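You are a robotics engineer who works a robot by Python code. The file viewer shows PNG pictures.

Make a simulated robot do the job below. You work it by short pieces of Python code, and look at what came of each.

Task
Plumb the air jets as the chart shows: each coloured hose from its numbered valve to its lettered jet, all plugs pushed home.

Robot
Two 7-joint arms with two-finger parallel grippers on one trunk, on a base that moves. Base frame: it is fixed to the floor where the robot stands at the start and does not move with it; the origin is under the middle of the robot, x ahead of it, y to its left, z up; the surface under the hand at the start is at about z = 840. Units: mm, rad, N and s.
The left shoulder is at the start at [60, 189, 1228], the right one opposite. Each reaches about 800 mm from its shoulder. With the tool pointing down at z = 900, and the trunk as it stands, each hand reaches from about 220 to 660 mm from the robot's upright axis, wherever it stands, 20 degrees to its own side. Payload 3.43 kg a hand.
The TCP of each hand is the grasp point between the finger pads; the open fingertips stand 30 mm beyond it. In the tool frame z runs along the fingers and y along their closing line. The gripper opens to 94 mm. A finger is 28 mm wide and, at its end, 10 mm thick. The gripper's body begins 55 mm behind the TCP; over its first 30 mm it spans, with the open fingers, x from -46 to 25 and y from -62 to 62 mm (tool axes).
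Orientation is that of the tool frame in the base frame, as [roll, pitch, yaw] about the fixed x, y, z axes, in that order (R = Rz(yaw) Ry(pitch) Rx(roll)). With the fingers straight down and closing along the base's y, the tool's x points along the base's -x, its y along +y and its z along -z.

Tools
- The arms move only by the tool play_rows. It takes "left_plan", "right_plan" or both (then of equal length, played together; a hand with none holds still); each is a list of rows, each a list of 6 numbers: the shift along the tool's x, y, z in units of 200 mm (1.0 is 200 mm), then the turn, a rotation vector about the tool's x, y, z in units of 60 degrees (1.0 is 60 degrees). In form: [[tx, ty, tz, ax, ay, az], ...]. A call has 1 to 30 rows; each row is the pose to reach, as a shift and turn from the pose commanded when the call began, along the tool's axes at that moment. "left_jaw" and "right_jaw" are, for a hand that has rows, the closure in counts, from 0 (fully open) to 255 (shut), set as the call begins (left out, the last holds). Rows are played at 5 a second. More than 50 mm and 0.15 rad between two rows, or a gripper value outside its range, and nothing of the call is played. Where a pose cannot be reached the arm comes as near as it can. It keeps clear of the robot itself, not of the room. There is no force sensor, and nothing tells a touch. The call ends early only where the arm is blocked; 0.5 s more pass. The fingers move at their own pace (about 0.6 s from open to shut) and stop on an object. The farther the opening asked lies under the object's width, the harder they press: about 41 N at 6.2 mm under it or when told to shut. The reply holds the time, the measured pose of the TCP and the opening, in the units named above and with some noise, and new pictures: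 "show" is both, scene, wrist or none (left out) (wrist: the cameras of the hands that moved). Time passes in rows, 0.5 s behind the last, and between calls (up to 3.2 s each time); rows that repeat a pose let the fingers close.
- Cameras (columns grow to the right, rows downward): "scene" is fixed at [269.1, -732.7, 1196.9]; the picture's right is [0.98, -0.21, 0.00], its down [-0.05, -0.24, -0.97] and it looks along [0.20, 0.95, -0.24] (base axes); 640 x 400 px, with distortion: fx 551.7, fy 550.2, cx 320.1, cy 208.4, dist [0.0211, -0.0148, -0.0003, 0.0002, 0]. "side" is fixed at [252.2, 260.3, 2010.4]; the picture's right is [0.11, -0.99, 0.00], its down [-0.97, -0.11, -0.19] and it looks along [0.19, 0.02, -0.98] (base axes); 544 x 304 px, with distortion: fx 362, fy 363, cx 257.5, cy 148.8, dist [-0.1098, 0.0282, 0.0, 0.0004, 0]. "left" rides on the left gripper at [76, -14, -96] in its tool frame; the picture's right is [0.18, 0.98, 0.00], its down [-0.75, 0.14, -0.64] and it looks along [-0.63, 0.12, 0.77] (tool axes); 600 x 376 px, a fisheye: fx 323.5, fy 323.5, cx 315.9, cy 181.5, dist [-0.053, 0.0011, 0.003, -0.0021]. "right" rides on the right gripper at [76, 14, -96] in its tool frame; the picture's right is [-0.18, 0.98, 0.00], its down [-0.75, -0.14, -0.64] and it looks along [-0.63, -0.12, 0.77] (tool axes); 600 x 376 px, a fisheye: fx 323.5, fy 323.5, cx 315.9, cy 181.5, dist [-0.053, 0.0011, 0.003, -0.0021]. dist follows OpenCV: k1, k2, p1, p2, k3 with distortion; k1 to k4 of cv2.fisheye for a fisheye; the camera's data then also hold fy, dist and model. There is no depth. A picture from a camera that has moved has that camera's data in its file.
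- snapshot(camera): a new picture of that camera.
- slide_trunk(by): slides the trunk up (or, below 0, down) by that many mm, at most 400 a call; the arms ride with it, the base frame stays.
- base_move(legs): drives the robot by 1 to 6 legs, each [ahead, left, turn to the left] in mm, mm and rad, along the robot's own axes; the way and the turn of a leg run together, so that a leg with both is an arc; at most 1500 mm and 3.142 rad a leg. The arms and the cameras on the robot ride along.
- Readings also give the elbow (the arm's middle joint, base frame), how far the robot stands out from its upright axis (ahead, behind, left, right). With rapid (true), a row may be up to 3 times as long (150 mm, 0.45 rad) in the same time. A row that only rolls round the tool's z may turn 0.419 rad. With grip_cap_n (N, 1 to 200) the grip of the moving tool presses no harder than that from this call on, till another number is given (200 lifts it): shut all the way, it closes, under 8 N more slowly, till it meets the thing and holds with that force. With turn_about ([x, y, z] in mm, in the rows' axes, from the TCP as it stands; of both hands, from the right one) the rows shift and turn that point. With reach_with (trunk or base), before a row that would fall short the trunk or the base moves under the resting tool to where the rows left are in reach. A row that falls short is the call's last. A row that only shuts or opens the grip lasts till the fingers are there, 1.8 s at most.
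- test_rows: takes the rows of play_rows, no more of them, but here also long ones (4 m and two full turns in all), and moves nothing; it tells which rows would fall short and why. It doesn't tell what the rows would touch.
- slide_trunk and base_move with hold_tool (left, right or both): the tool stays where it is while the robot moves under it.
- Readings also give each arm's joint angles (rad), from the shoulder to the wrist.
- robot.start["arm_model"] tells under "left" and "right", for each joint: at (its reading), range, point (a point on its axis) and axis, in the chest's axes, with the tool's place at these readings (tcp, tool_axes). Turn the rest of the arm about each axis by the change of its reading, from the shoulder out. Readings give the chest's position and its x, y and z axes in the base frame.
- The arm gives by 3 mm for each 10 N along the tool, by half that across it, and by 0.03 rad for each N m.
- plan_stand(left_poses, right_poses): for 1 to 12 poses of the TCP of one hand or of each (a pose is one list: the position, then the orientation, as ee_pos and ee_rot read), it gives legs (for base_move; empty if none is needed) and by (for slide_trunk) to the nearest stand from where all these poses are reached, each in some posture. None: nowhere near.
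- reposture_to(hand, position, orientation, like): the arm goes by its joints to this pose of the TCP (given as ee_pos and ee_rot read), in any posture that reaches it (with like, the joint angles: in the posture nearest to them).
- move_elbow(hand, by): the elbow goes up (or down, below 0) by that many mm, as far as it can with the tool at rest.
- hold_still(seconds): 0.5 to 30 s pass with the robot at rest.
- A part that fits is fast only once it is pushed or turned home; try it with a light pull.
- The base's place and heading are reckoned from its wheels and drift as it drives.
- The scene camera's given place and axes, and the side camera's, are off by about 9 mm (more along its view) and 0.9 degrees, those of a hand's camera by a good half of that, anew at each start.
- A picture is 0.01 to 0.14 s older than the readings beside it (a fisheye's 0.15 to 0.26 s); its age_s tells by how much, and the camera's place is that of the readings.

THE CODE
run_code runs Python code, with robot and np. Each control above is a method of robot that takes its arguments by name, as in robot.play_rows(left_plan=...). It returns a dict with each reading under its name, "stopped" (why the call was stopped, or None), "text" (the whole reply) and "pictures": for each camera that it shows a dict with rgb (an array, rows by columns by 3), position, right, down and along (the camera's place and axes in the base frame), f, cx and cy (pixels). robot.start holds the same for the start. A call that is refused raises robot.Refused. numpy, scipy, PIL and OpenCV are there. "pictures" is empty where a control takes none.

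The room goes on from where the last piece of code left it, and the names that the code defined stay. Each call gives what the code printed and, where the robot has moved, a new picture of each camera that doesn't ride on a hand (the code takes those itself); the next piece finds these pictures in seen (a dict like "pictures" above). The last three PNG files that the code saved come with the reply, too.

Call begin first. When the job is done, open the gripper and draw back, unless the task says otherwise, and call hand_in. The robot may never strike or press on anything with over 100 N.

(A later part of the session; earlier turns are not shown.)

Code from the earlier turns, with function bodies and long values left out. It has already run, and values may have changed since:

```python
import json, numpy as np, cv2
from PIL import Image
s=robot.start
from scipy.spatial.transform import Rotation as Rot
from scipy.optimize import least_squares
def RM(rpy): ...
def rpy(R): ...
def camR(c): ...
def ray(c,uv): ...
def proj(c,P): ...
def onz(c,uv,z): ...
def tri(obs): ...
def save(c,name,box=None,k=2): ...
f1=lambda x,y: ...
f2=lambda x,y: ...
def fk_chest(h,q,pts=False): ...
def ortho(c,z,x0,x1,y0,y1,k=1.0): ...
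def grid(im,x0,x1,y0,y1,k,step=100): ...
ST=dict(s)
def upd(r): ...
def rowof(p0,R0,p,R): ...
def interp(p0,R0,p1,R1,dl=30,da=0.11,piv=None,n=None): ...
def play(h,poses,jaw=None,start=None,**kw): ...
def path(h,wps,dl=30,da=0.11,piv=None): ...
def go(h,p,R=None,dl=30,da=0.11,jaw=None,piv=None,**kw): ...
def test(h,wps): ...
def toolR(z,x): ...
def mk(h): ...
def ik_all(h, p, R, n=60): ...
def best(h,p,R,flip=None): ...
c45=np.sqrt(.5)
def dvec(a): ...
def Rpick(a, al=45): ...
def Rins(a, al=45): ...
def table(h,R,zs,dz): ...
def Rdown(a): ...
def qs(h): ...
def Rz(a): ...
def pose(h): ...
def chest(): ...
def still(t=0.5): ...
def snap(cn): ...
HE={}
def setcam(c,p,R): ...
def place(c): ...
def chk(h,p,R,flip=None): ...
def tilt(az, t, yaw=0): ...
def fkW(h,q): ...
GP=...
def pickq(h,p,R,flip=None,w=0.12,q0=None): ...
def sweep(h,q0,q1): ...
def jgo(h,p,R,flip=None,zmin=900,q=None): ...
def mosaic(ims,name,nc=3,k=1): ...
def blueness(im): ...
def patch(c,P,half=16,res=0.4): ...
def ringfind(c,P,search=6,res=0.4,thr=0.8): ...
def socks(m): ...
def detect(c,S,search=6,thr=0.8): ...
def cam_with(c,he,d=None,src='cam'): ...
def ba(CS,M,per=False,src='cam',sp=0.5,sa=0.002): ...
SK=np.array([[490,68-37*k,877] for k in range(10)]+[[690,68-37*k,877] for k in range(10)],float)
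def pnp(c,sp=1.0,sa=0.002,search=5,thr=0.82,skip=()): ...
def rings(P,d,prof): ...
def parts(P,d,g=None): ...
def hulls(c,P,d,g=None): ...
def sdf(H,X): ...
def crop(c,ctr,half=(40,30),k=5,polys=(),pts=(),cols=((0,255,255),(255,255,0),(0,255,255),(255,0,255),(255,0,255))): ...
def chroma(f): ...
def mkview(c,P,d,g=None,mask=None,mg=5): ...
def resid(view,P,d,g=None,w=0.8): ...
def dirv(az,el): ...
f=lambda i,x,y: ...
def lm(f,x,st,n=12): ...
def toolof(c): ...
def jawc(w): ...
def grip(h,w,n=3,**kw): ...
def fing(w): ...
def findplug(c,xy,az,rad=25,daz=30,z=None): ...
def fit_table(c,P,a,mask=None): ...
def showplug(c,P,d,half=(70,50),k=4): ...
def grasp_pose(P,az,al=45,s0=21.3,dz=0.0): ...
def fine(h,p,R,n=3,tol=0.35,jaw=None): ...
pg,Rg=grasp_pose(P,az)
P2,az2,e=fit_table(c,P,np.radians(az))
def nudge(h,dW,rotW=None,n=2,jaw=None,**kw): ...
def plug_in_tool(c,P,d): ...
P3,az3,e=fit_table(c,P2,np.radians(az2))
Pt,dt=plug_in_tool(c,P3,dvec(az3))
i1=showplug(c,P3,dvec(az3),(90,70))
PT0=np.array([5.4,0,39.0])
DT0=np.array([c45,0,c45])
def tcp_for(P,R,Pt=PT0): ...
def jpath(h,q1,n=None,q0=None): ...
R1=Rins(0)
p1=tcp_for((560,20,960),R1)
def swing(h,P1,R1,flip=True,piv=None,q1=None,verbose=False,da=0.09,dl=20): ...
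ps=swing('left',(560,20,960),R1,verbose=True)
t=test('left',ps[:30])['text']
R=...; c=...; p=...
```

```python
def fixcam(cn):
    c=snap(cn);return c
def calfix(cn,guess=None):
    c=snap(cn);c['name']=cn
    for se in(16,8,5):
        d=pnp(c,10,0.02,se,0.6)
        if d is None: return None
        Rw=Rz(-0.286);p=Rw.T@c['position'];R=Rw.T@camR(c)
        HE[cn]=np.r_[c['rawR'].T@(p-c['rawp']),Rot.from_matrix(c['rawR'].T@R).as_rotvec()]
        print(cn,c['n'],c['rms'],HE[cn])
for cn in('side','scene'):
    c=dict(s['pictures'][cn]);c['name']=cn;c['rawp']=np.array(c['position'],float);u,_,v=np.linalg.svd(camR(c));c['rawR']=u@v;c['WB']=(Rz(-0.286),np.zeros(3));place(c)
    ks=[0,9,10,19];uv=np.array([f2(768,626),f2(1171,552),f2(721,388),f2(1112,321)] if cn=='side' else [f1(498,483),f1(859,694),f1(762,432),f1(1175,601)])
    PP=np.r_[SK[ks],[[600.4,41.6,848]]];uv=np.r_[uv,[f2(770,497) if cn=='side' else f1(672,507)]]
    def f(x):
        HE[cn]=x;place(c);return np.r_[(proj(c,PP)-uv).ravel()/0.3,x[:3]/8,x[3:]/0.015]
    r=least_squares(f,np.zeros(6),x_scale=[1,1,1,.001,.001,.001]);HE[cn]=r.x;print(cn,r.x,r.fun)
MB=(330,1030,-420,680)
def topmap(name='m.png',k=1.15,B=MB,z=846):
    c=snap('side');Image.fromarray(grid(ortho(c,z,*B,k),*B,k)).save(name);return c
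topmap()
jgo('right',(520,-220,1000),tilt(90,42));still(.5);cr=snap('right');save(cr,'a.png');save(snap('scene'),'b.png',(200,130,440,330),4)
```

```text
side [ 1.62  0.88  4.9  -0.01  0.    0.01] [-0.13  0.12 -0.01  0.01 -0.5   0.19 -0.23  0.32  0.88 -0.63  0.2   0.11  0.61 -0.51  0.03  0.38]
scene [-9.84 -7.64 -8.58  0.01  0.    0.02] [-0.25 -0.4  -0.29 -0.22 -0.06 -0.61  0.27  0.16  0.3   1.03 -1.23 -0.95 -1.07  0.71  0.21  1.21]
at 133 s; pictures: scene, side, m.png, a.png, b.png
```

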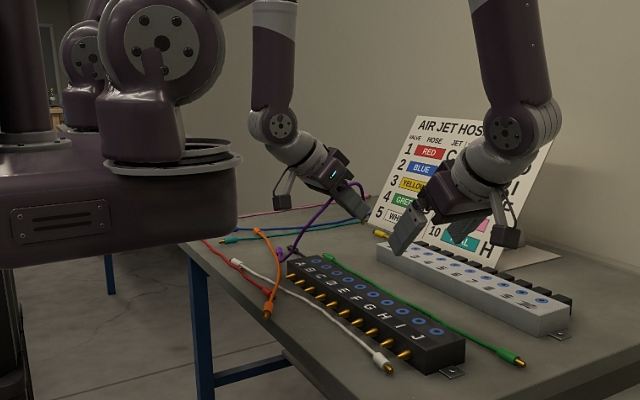

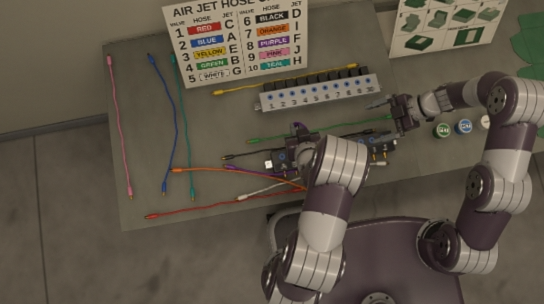

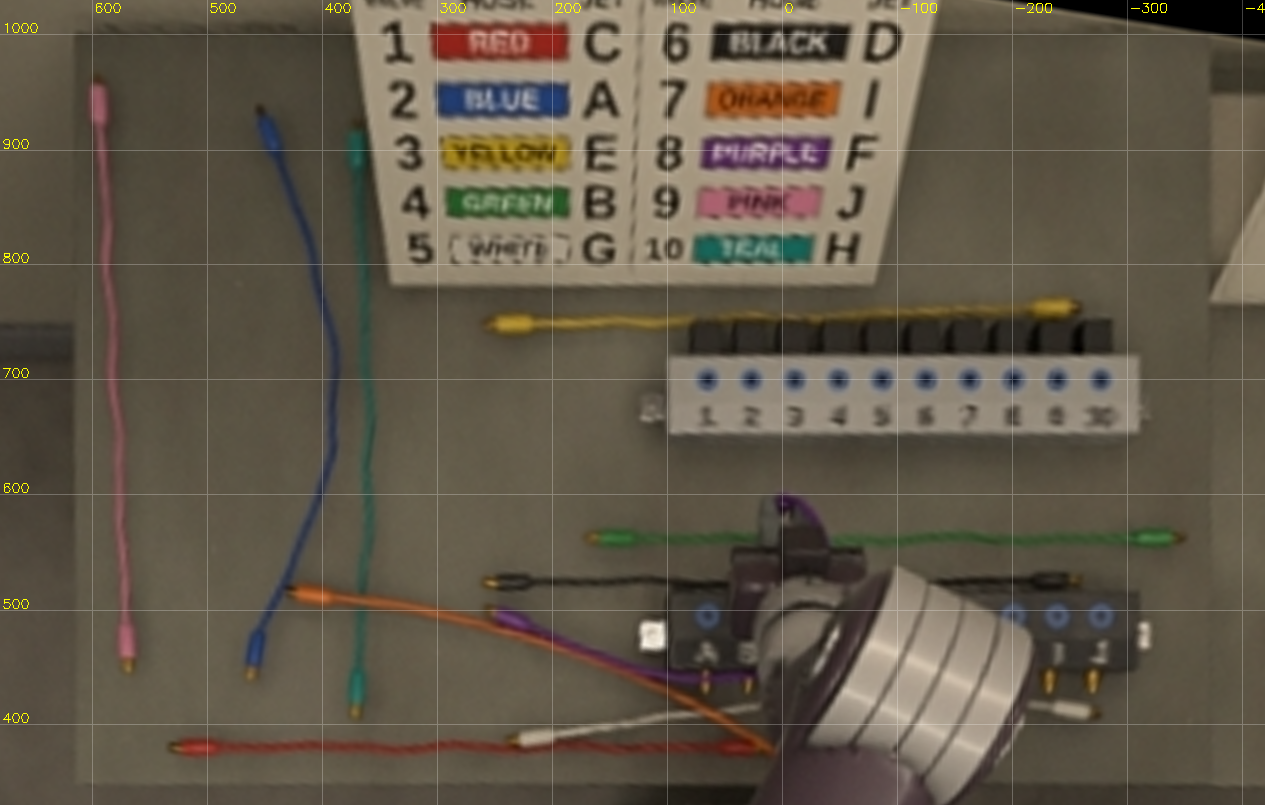

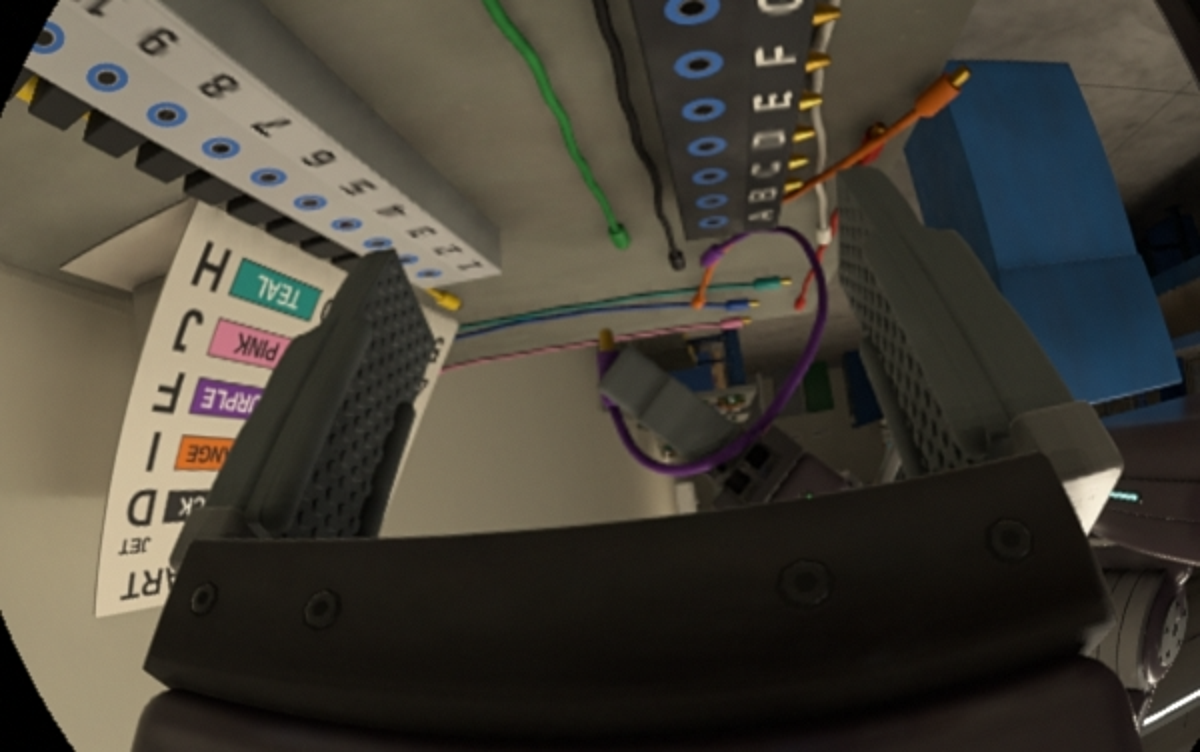

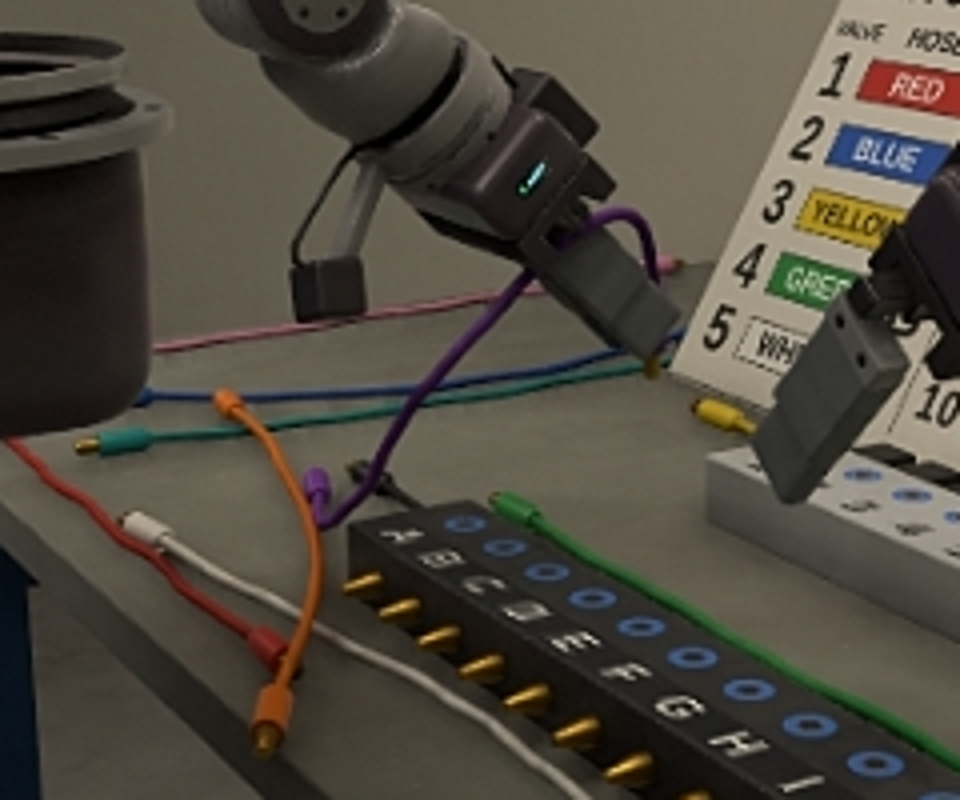

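```python
RPARK=(np.array([400,-480,1120.]),tilt(0,0))
go('right',(480,-400,1080),tilt(90,25));jgo('right',*RPARK)
R1=Rpick(-90);q1,m=pickq('left',tcp_for((600,90,1120),R1),R1,True);print(q1,m)
ps=swing('left',(600,90,1120),R1,verbose=True,q1=q1,da=0.07);t=test('left',ps[:30])['text'];print(len(ps),t)
if 'every' in t:
    play('left',ps);still(1);print(qs('left'),ST['left_opening'])
topmap();save(snap('scene'),'b.png',(160,60,480,340),3)
```

```text
[ 0.32  0.59  0.26  1.47 -2.35 -1.24 -2.31] 0.512415026106297
[560.67  19.95 958.2 ] [ 0.71 -0.   -0.71] [ 0.  0. -1.] low 958.0
[567.22  31.63 985.17] [ 0.79 -0.29 -0.54] [ 0.31  0.15 -0.94] low 965.0
[ 573.78   43.3  1012.13] [ 0.74 -0.55 -0.38] [ 0.71  0.15 -0.69] low 970.0
[ 580.33   54.98 1039.1 ] [ 0.6  -0.75 -0.29] [ 0.96 -0.08 -0.27] low 986.0
[ 586.89   66.65 1066.07] [ 0.39 -0.86 -0.32] [ 0.88 -0.46  0.1 ] low 1013.0
[ 593.44   78.33 1093.03] [ 0.18 -0.86 -0.48] [ 0.5  -0.84  0.21] low 1059.0
[ 600.   90. 1120.] [-0.   -0.71 -0.71] [ 0. -1. -0.] low 1113.0
68 every row is in reach
[ 0.31  0.39  0.65  1.2  -2.36 -1.29 -2.25] 12.1
at 159 s; pictures: scene, side, m.png, b.png
```

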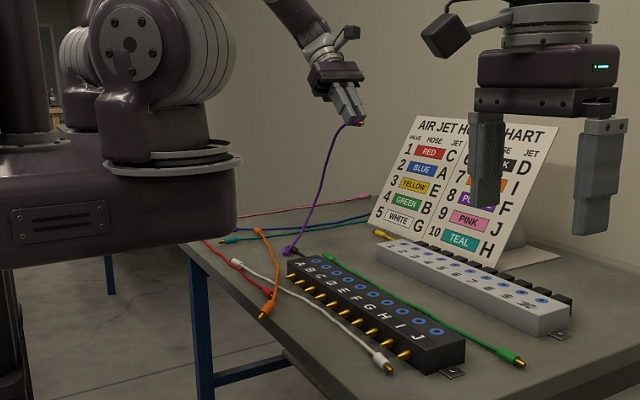

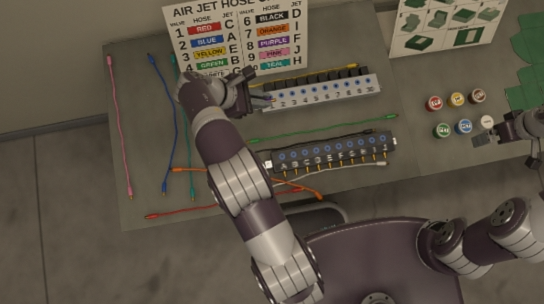

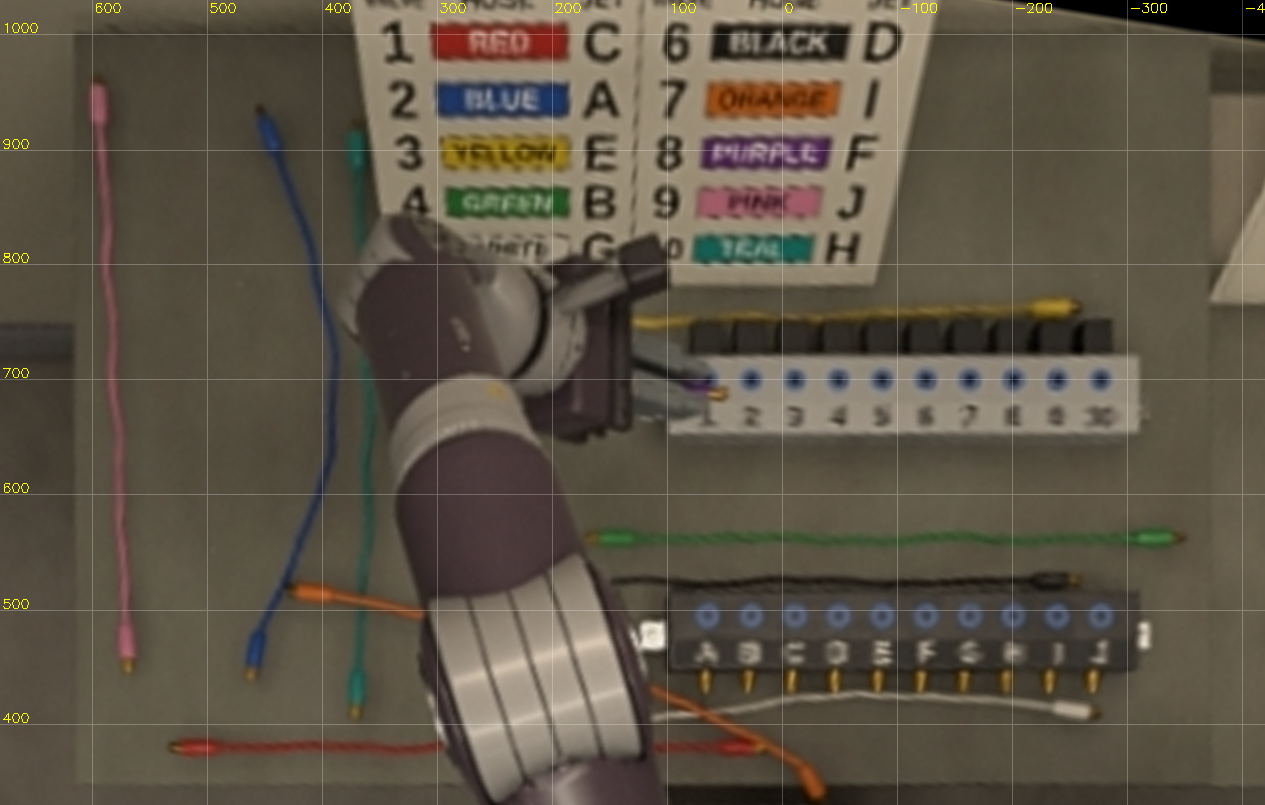

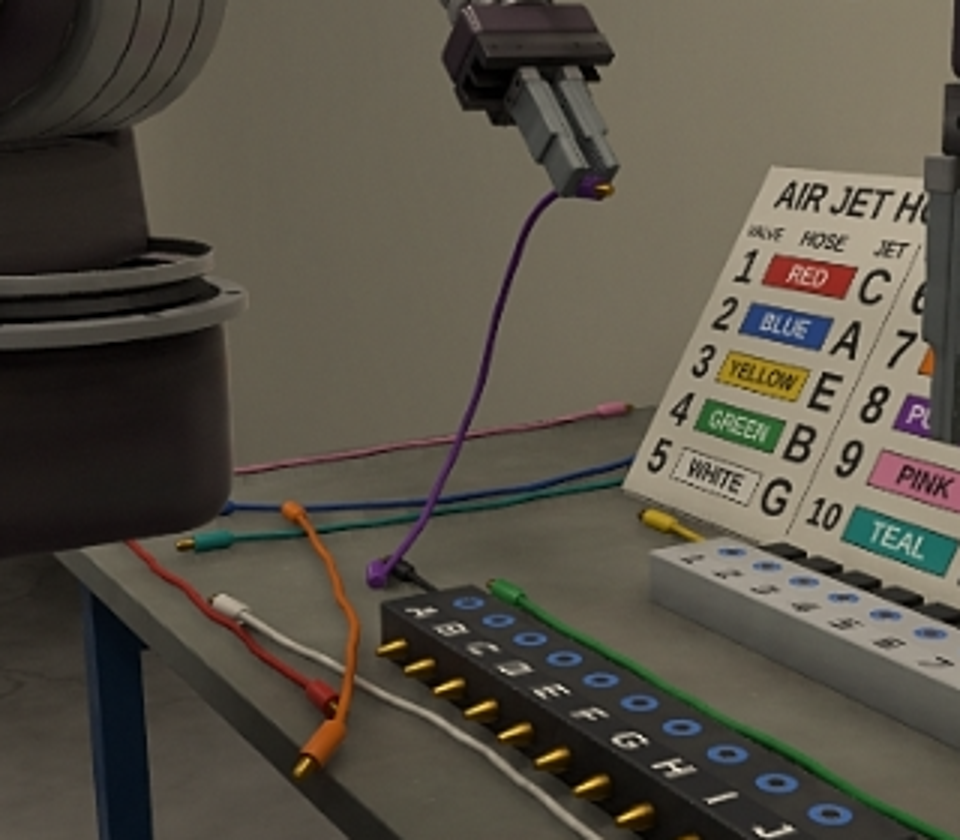

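```python
r=upd(robot.slide_trunk(by=170));still(2);print(pose('left')[0],ST['trunk travel left (down, up)'])
c=snap('scene');save(c,'b.png',(160,0,480,340),3)
cl=snap('left');save(cl,'a.png',k=1.5)
```

```text
[ 599.57  121.87 1314.48] [-976.0, 14.0]
at 164 s; pictures: scene, side, b.png, a.png
```

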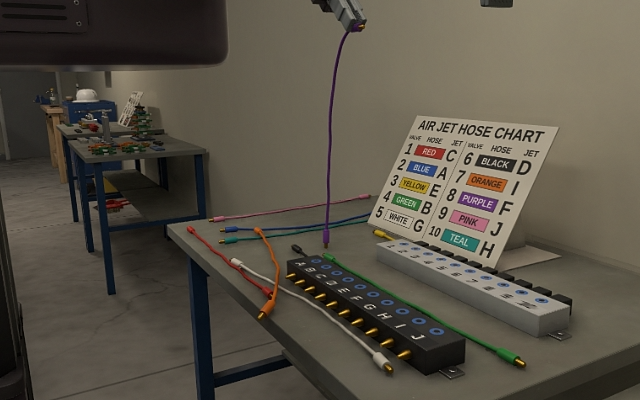

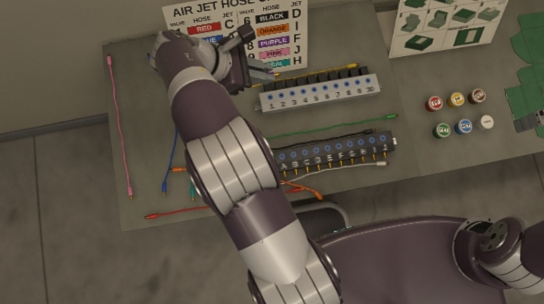

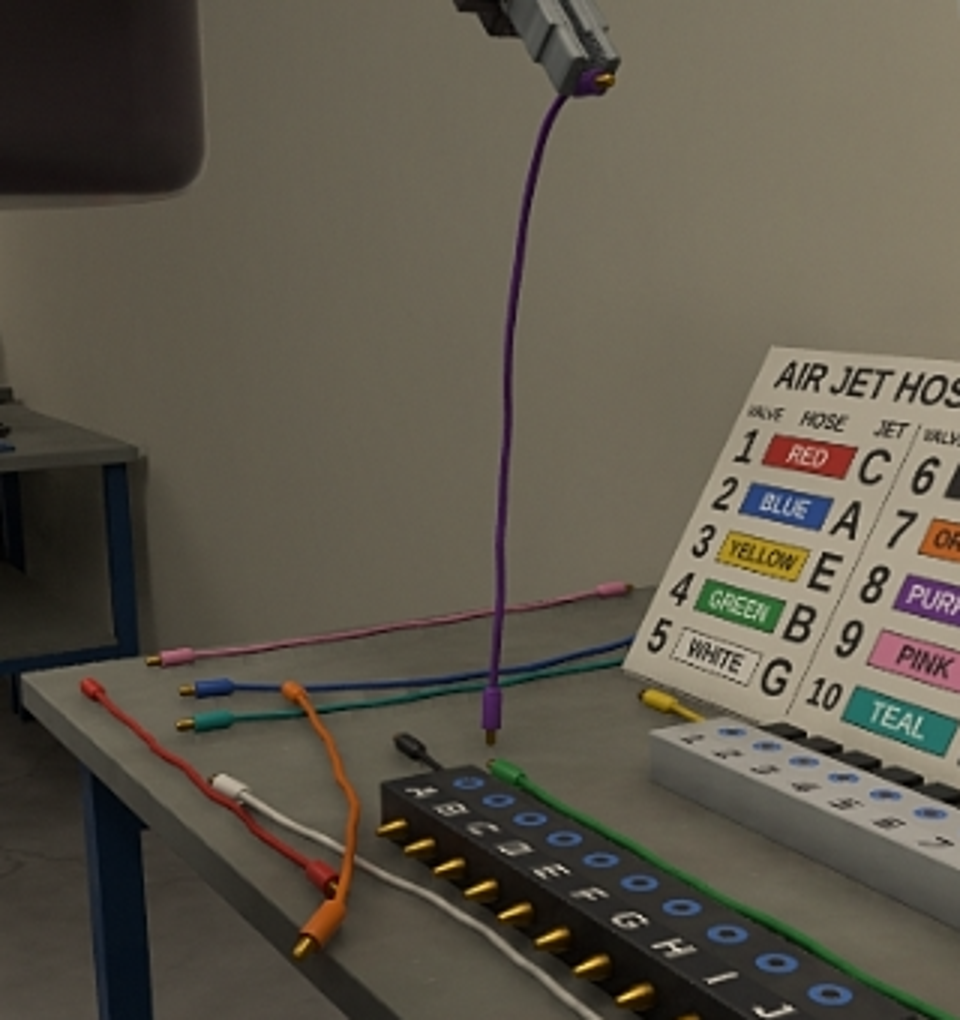

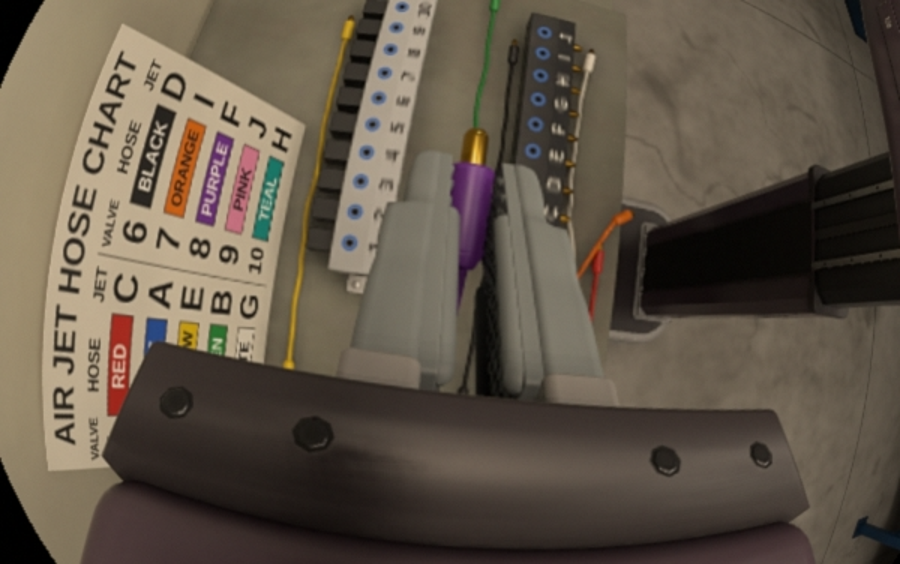

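```python
def carry(h,Ps,R=None,dl=18,piv=None,check=True,**kw):
    piv=PT0 if piv is None else piv
    R=pose(h)[1] if R is None else R
    wp=[(np.array(P,float)-R@piv,R) for P in Ps]
    if check:
        t=test(h,wp)['text']
        if 'every' not in t: raise RuntimeError(t)
    return play(h,path(h,wp,dl,0.09,piv),**kw)
def trunk_to(z,hold=None):
    d=z-chest()[0][2]
    if abs(d)<8: return
    r=upd(robot.slide_trunk(by=float(d),**({'hold_tool':hold} if hold else {})));still(.5)
R=Rpick(-90)
carry('left',[(625,90,1290)],R);still(1.5)
carry('left',[(625,85,1268),(627,20,1235),(628,-70,1170)],R)
trunk_to(1228,'left');print(pose('left')[0])
carry('left',[(630,-150,1080),(630,-210,980),(630,-250,900)],R);still(.5)
topmap();save(snap('scene'),'b.png',(160,130,560,400),2.5)
```

```text
[ 628.28  -38.73 1193.98]
at 180 s; pictures: scene, side, m.png, b.png
```

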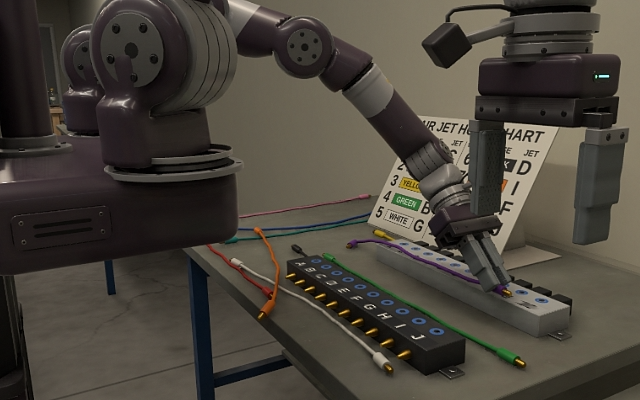

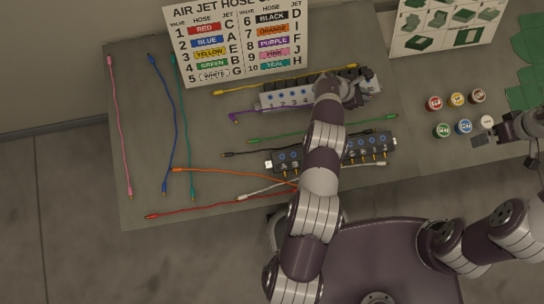

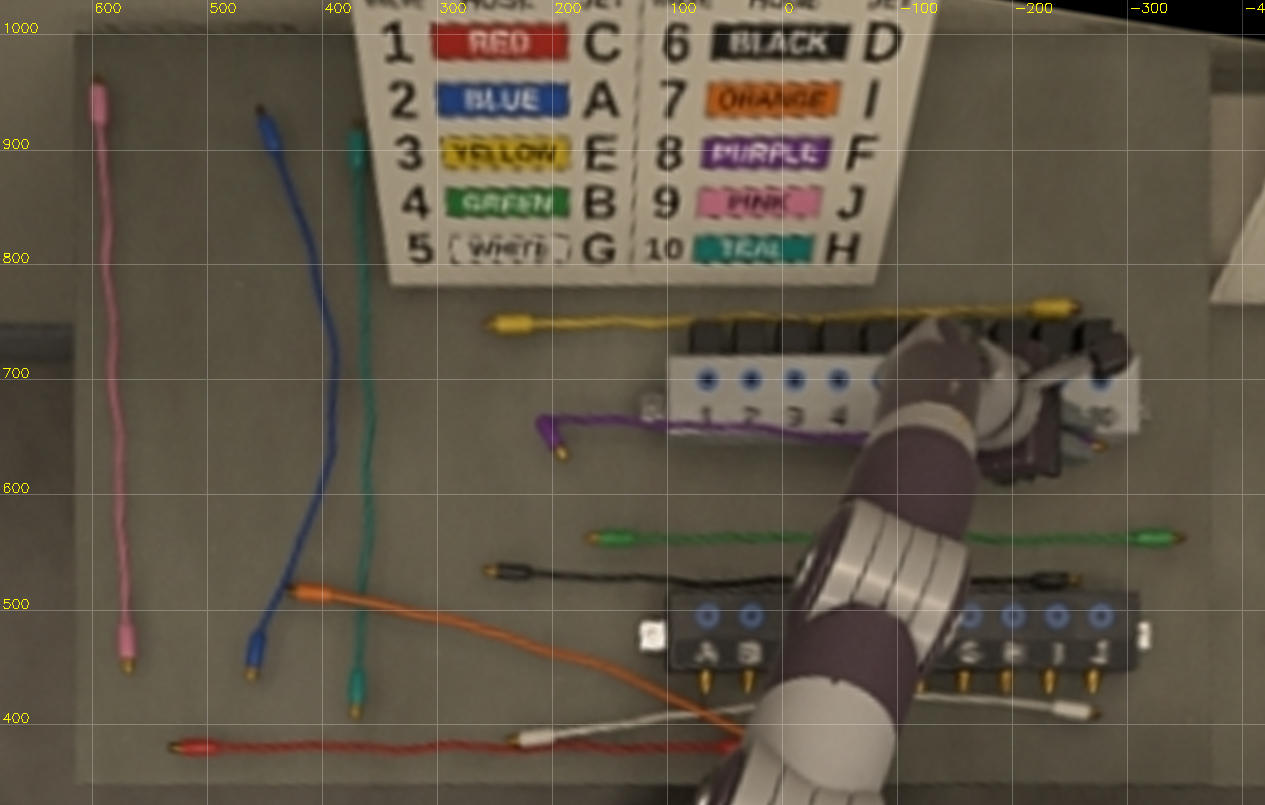

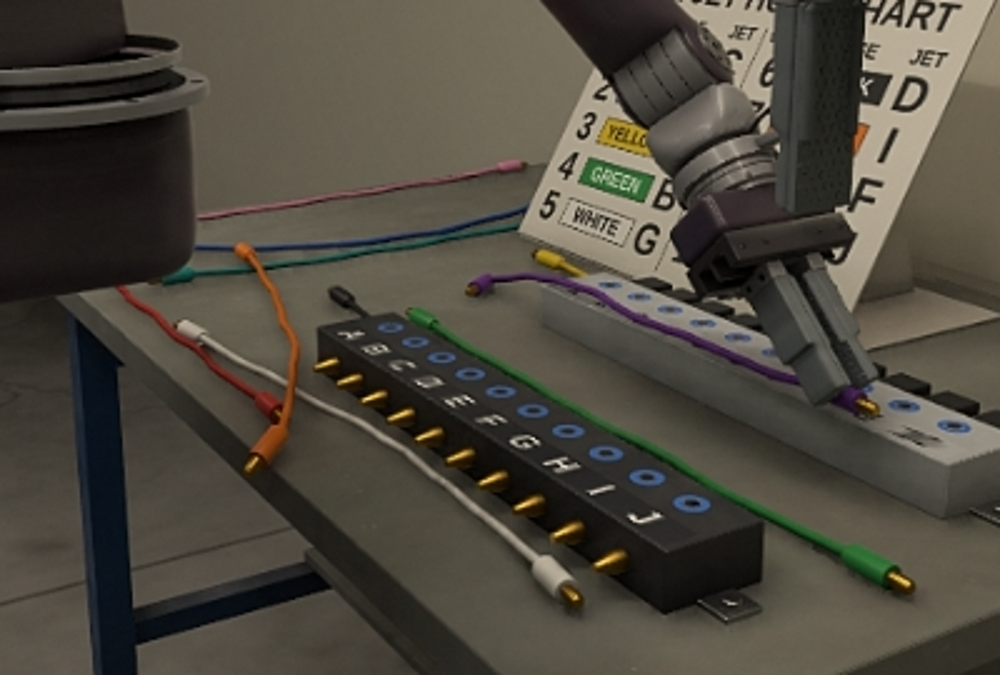

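```python
carry('left',[(585,-255,910),(585,-300,890)],R);still(.5)
topmap();save(snap('scene'),'b.png',(260,200,500,350),4)
```

```text
at 182 s; pictures: scene, side, m.png, b.png
```

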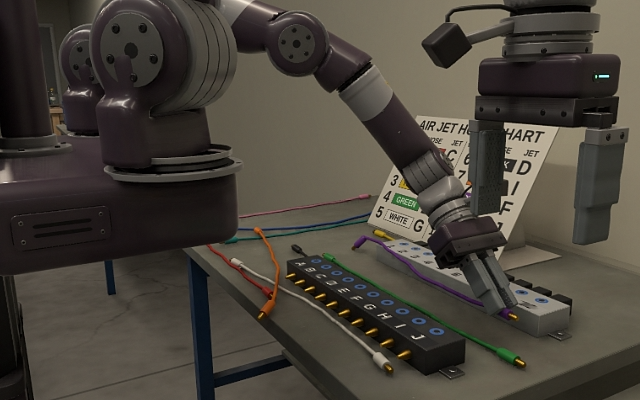

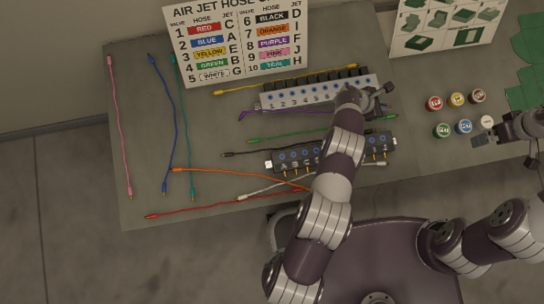

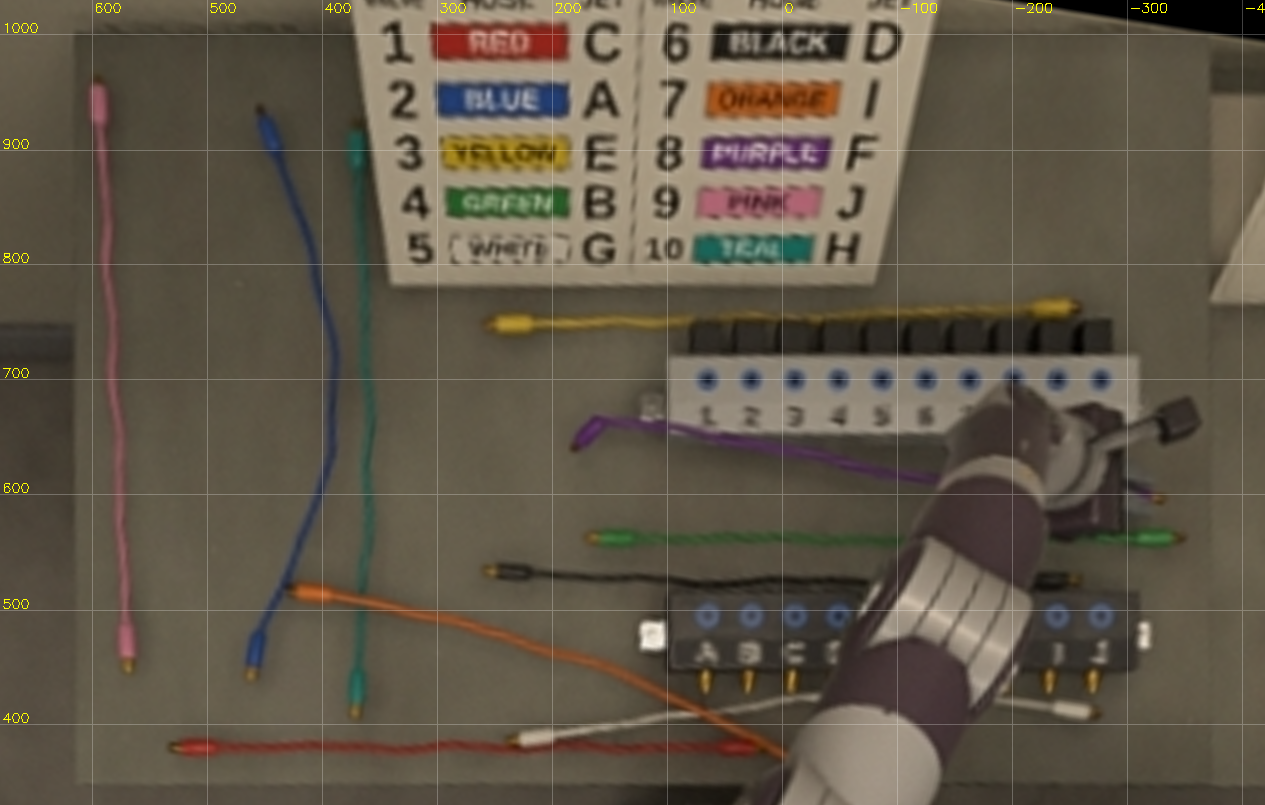

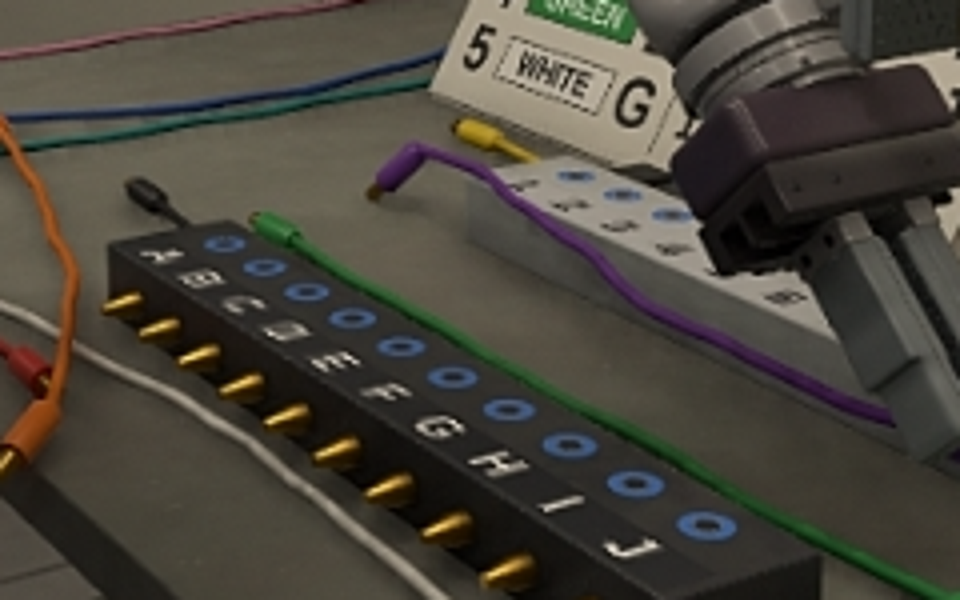

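```python
carry('left',[(570,-250,1000),(560,-160,1130),(570,-60,1225)],R);still(1)
c1=snap('scene')
topmap()
carry('left',[(590,-20,1260)],R);still(1)
c2=snap('scene')
mosaic([crop(c,(390,170),(110,130),3) for c in(c1,c2)],'b.png',2)
```

```text
at 193 s; pictures: scene, side, m.png, b.png
```

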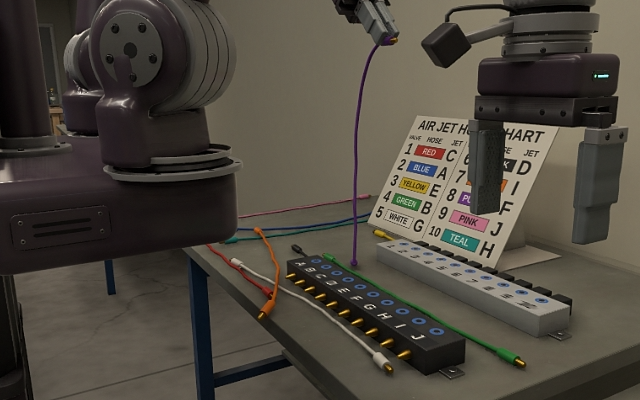

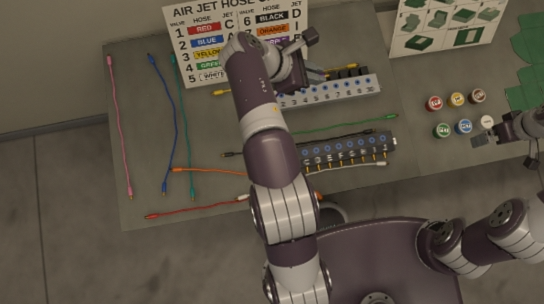

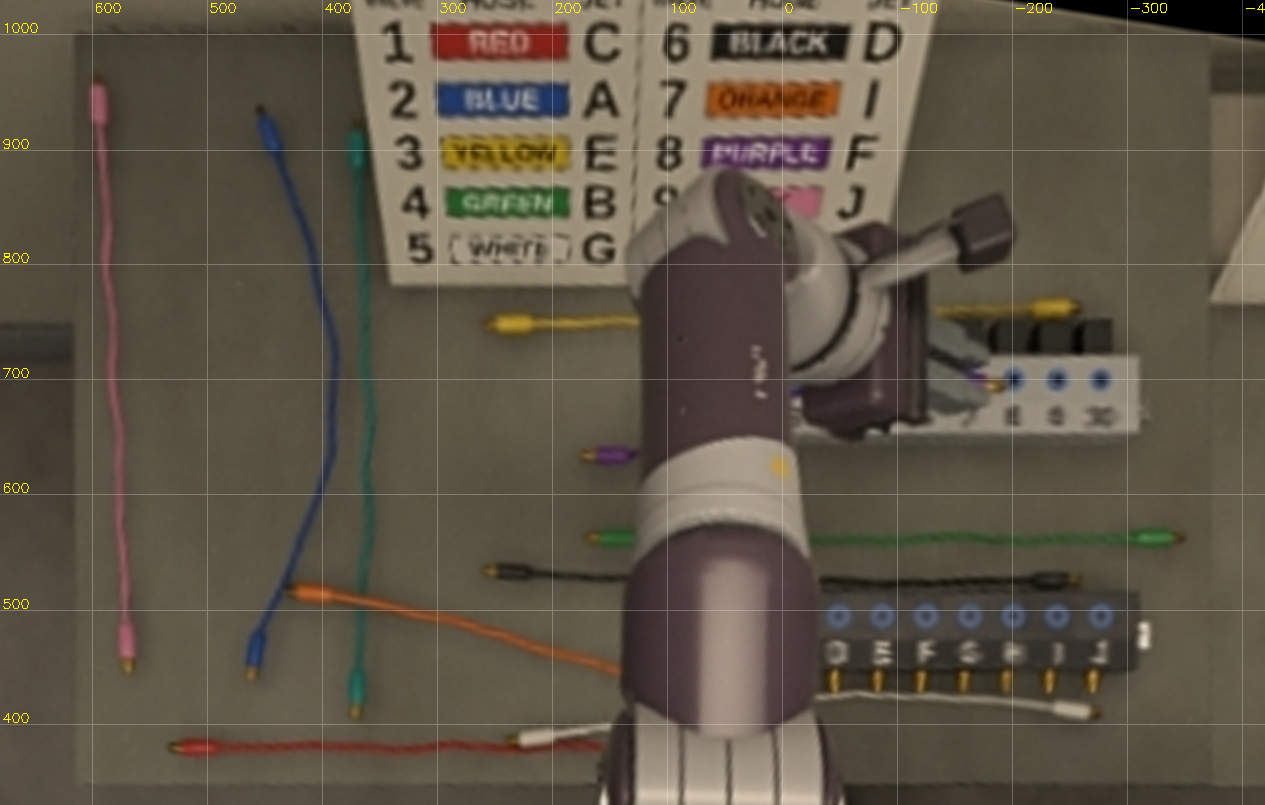

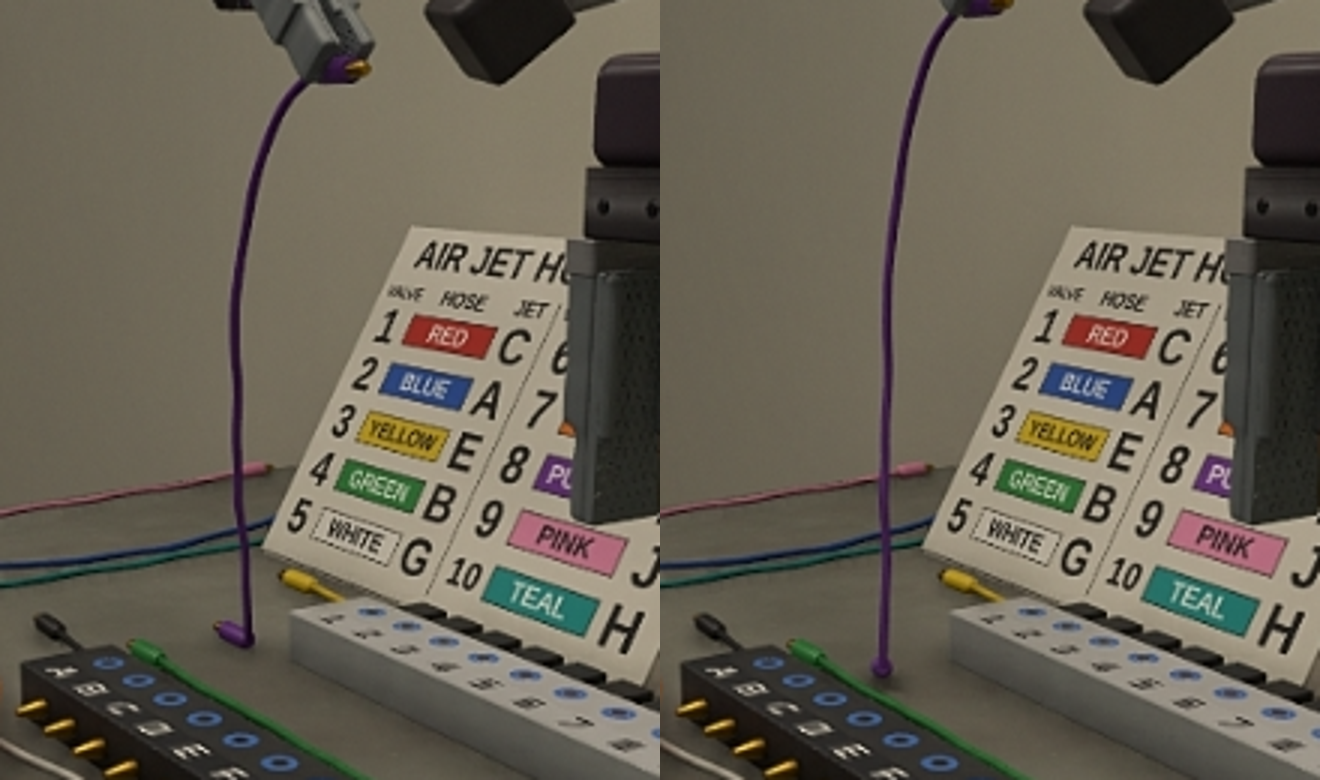

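```python
trunk_to(1330,'left')
carry('left',[(600,0,1300),(615,140,1300)],R);still(2)
carry('left',[(618,135,1280),(618,80,1255),(618,5,1222),(618,-110,1125)],R,dl=14)
trunk_to(1228,'left')
carry('left',[(620,-200,1000),(622,-245,900),(622,-262,856)],R,dl=14);still(.5)
topmap()
```

```text
at 216 s; pictures: scene, side, m.png
```

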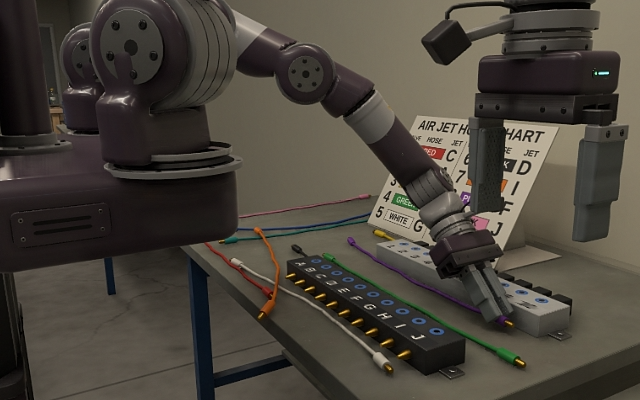

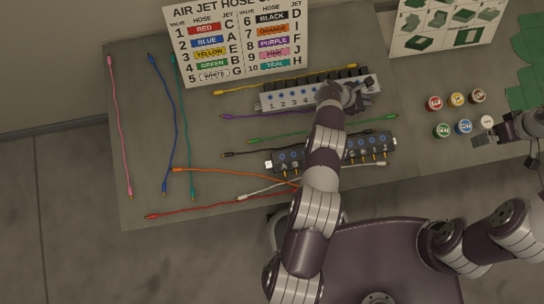

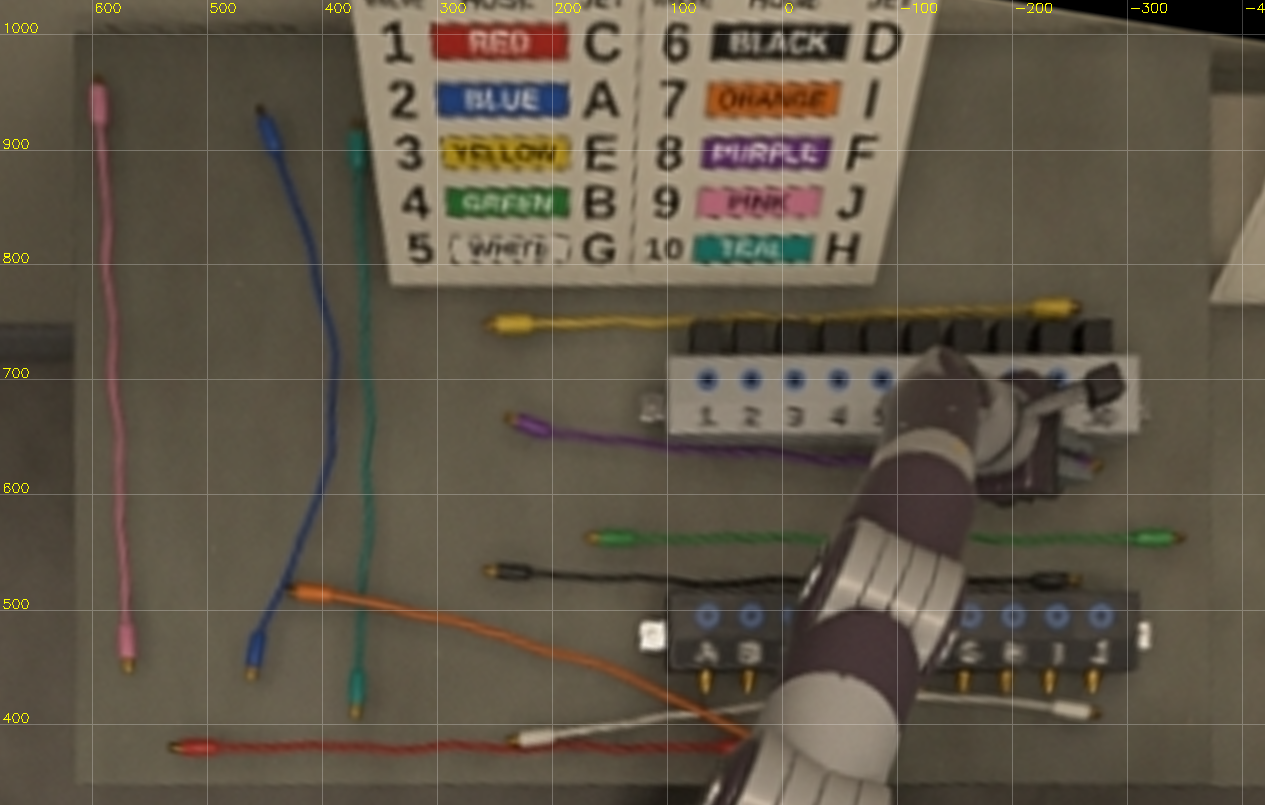

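```python
carry('left',[(610,-262,851)],R);grip('left',22,2);go('left',pose('left')[0]+[0,30,130],dl=20)
LPARK=(np.array([430,330,1120.]),tilt(0,0))
jgo('left',*LPARK,flip=False)
grip('right',40,1)
Ro=Rdown(-125);print(pickq('right',np.array([355,-15,960.]),Ro))
jgo('right',(365,-10,980),Ro);still(.5)
c=snap('right');print(pnp(c))
B=(280,520,-150,150);Image.fromarray(grid(ortho(c,848,*B,3),*B,3,20)).save('a.png');save(c,'b.png',k=1.5)
```

```text
(array([-0.9 ,  0.18,  1.04,  1.63, -0.  ,  0.29, -0.06]), np.float64(0.497447872271734))
[ 0.07  0.59  0.52 -0.    0.    0.  ]
at 227 s; pictures: scene, side, a.png, b.png
```

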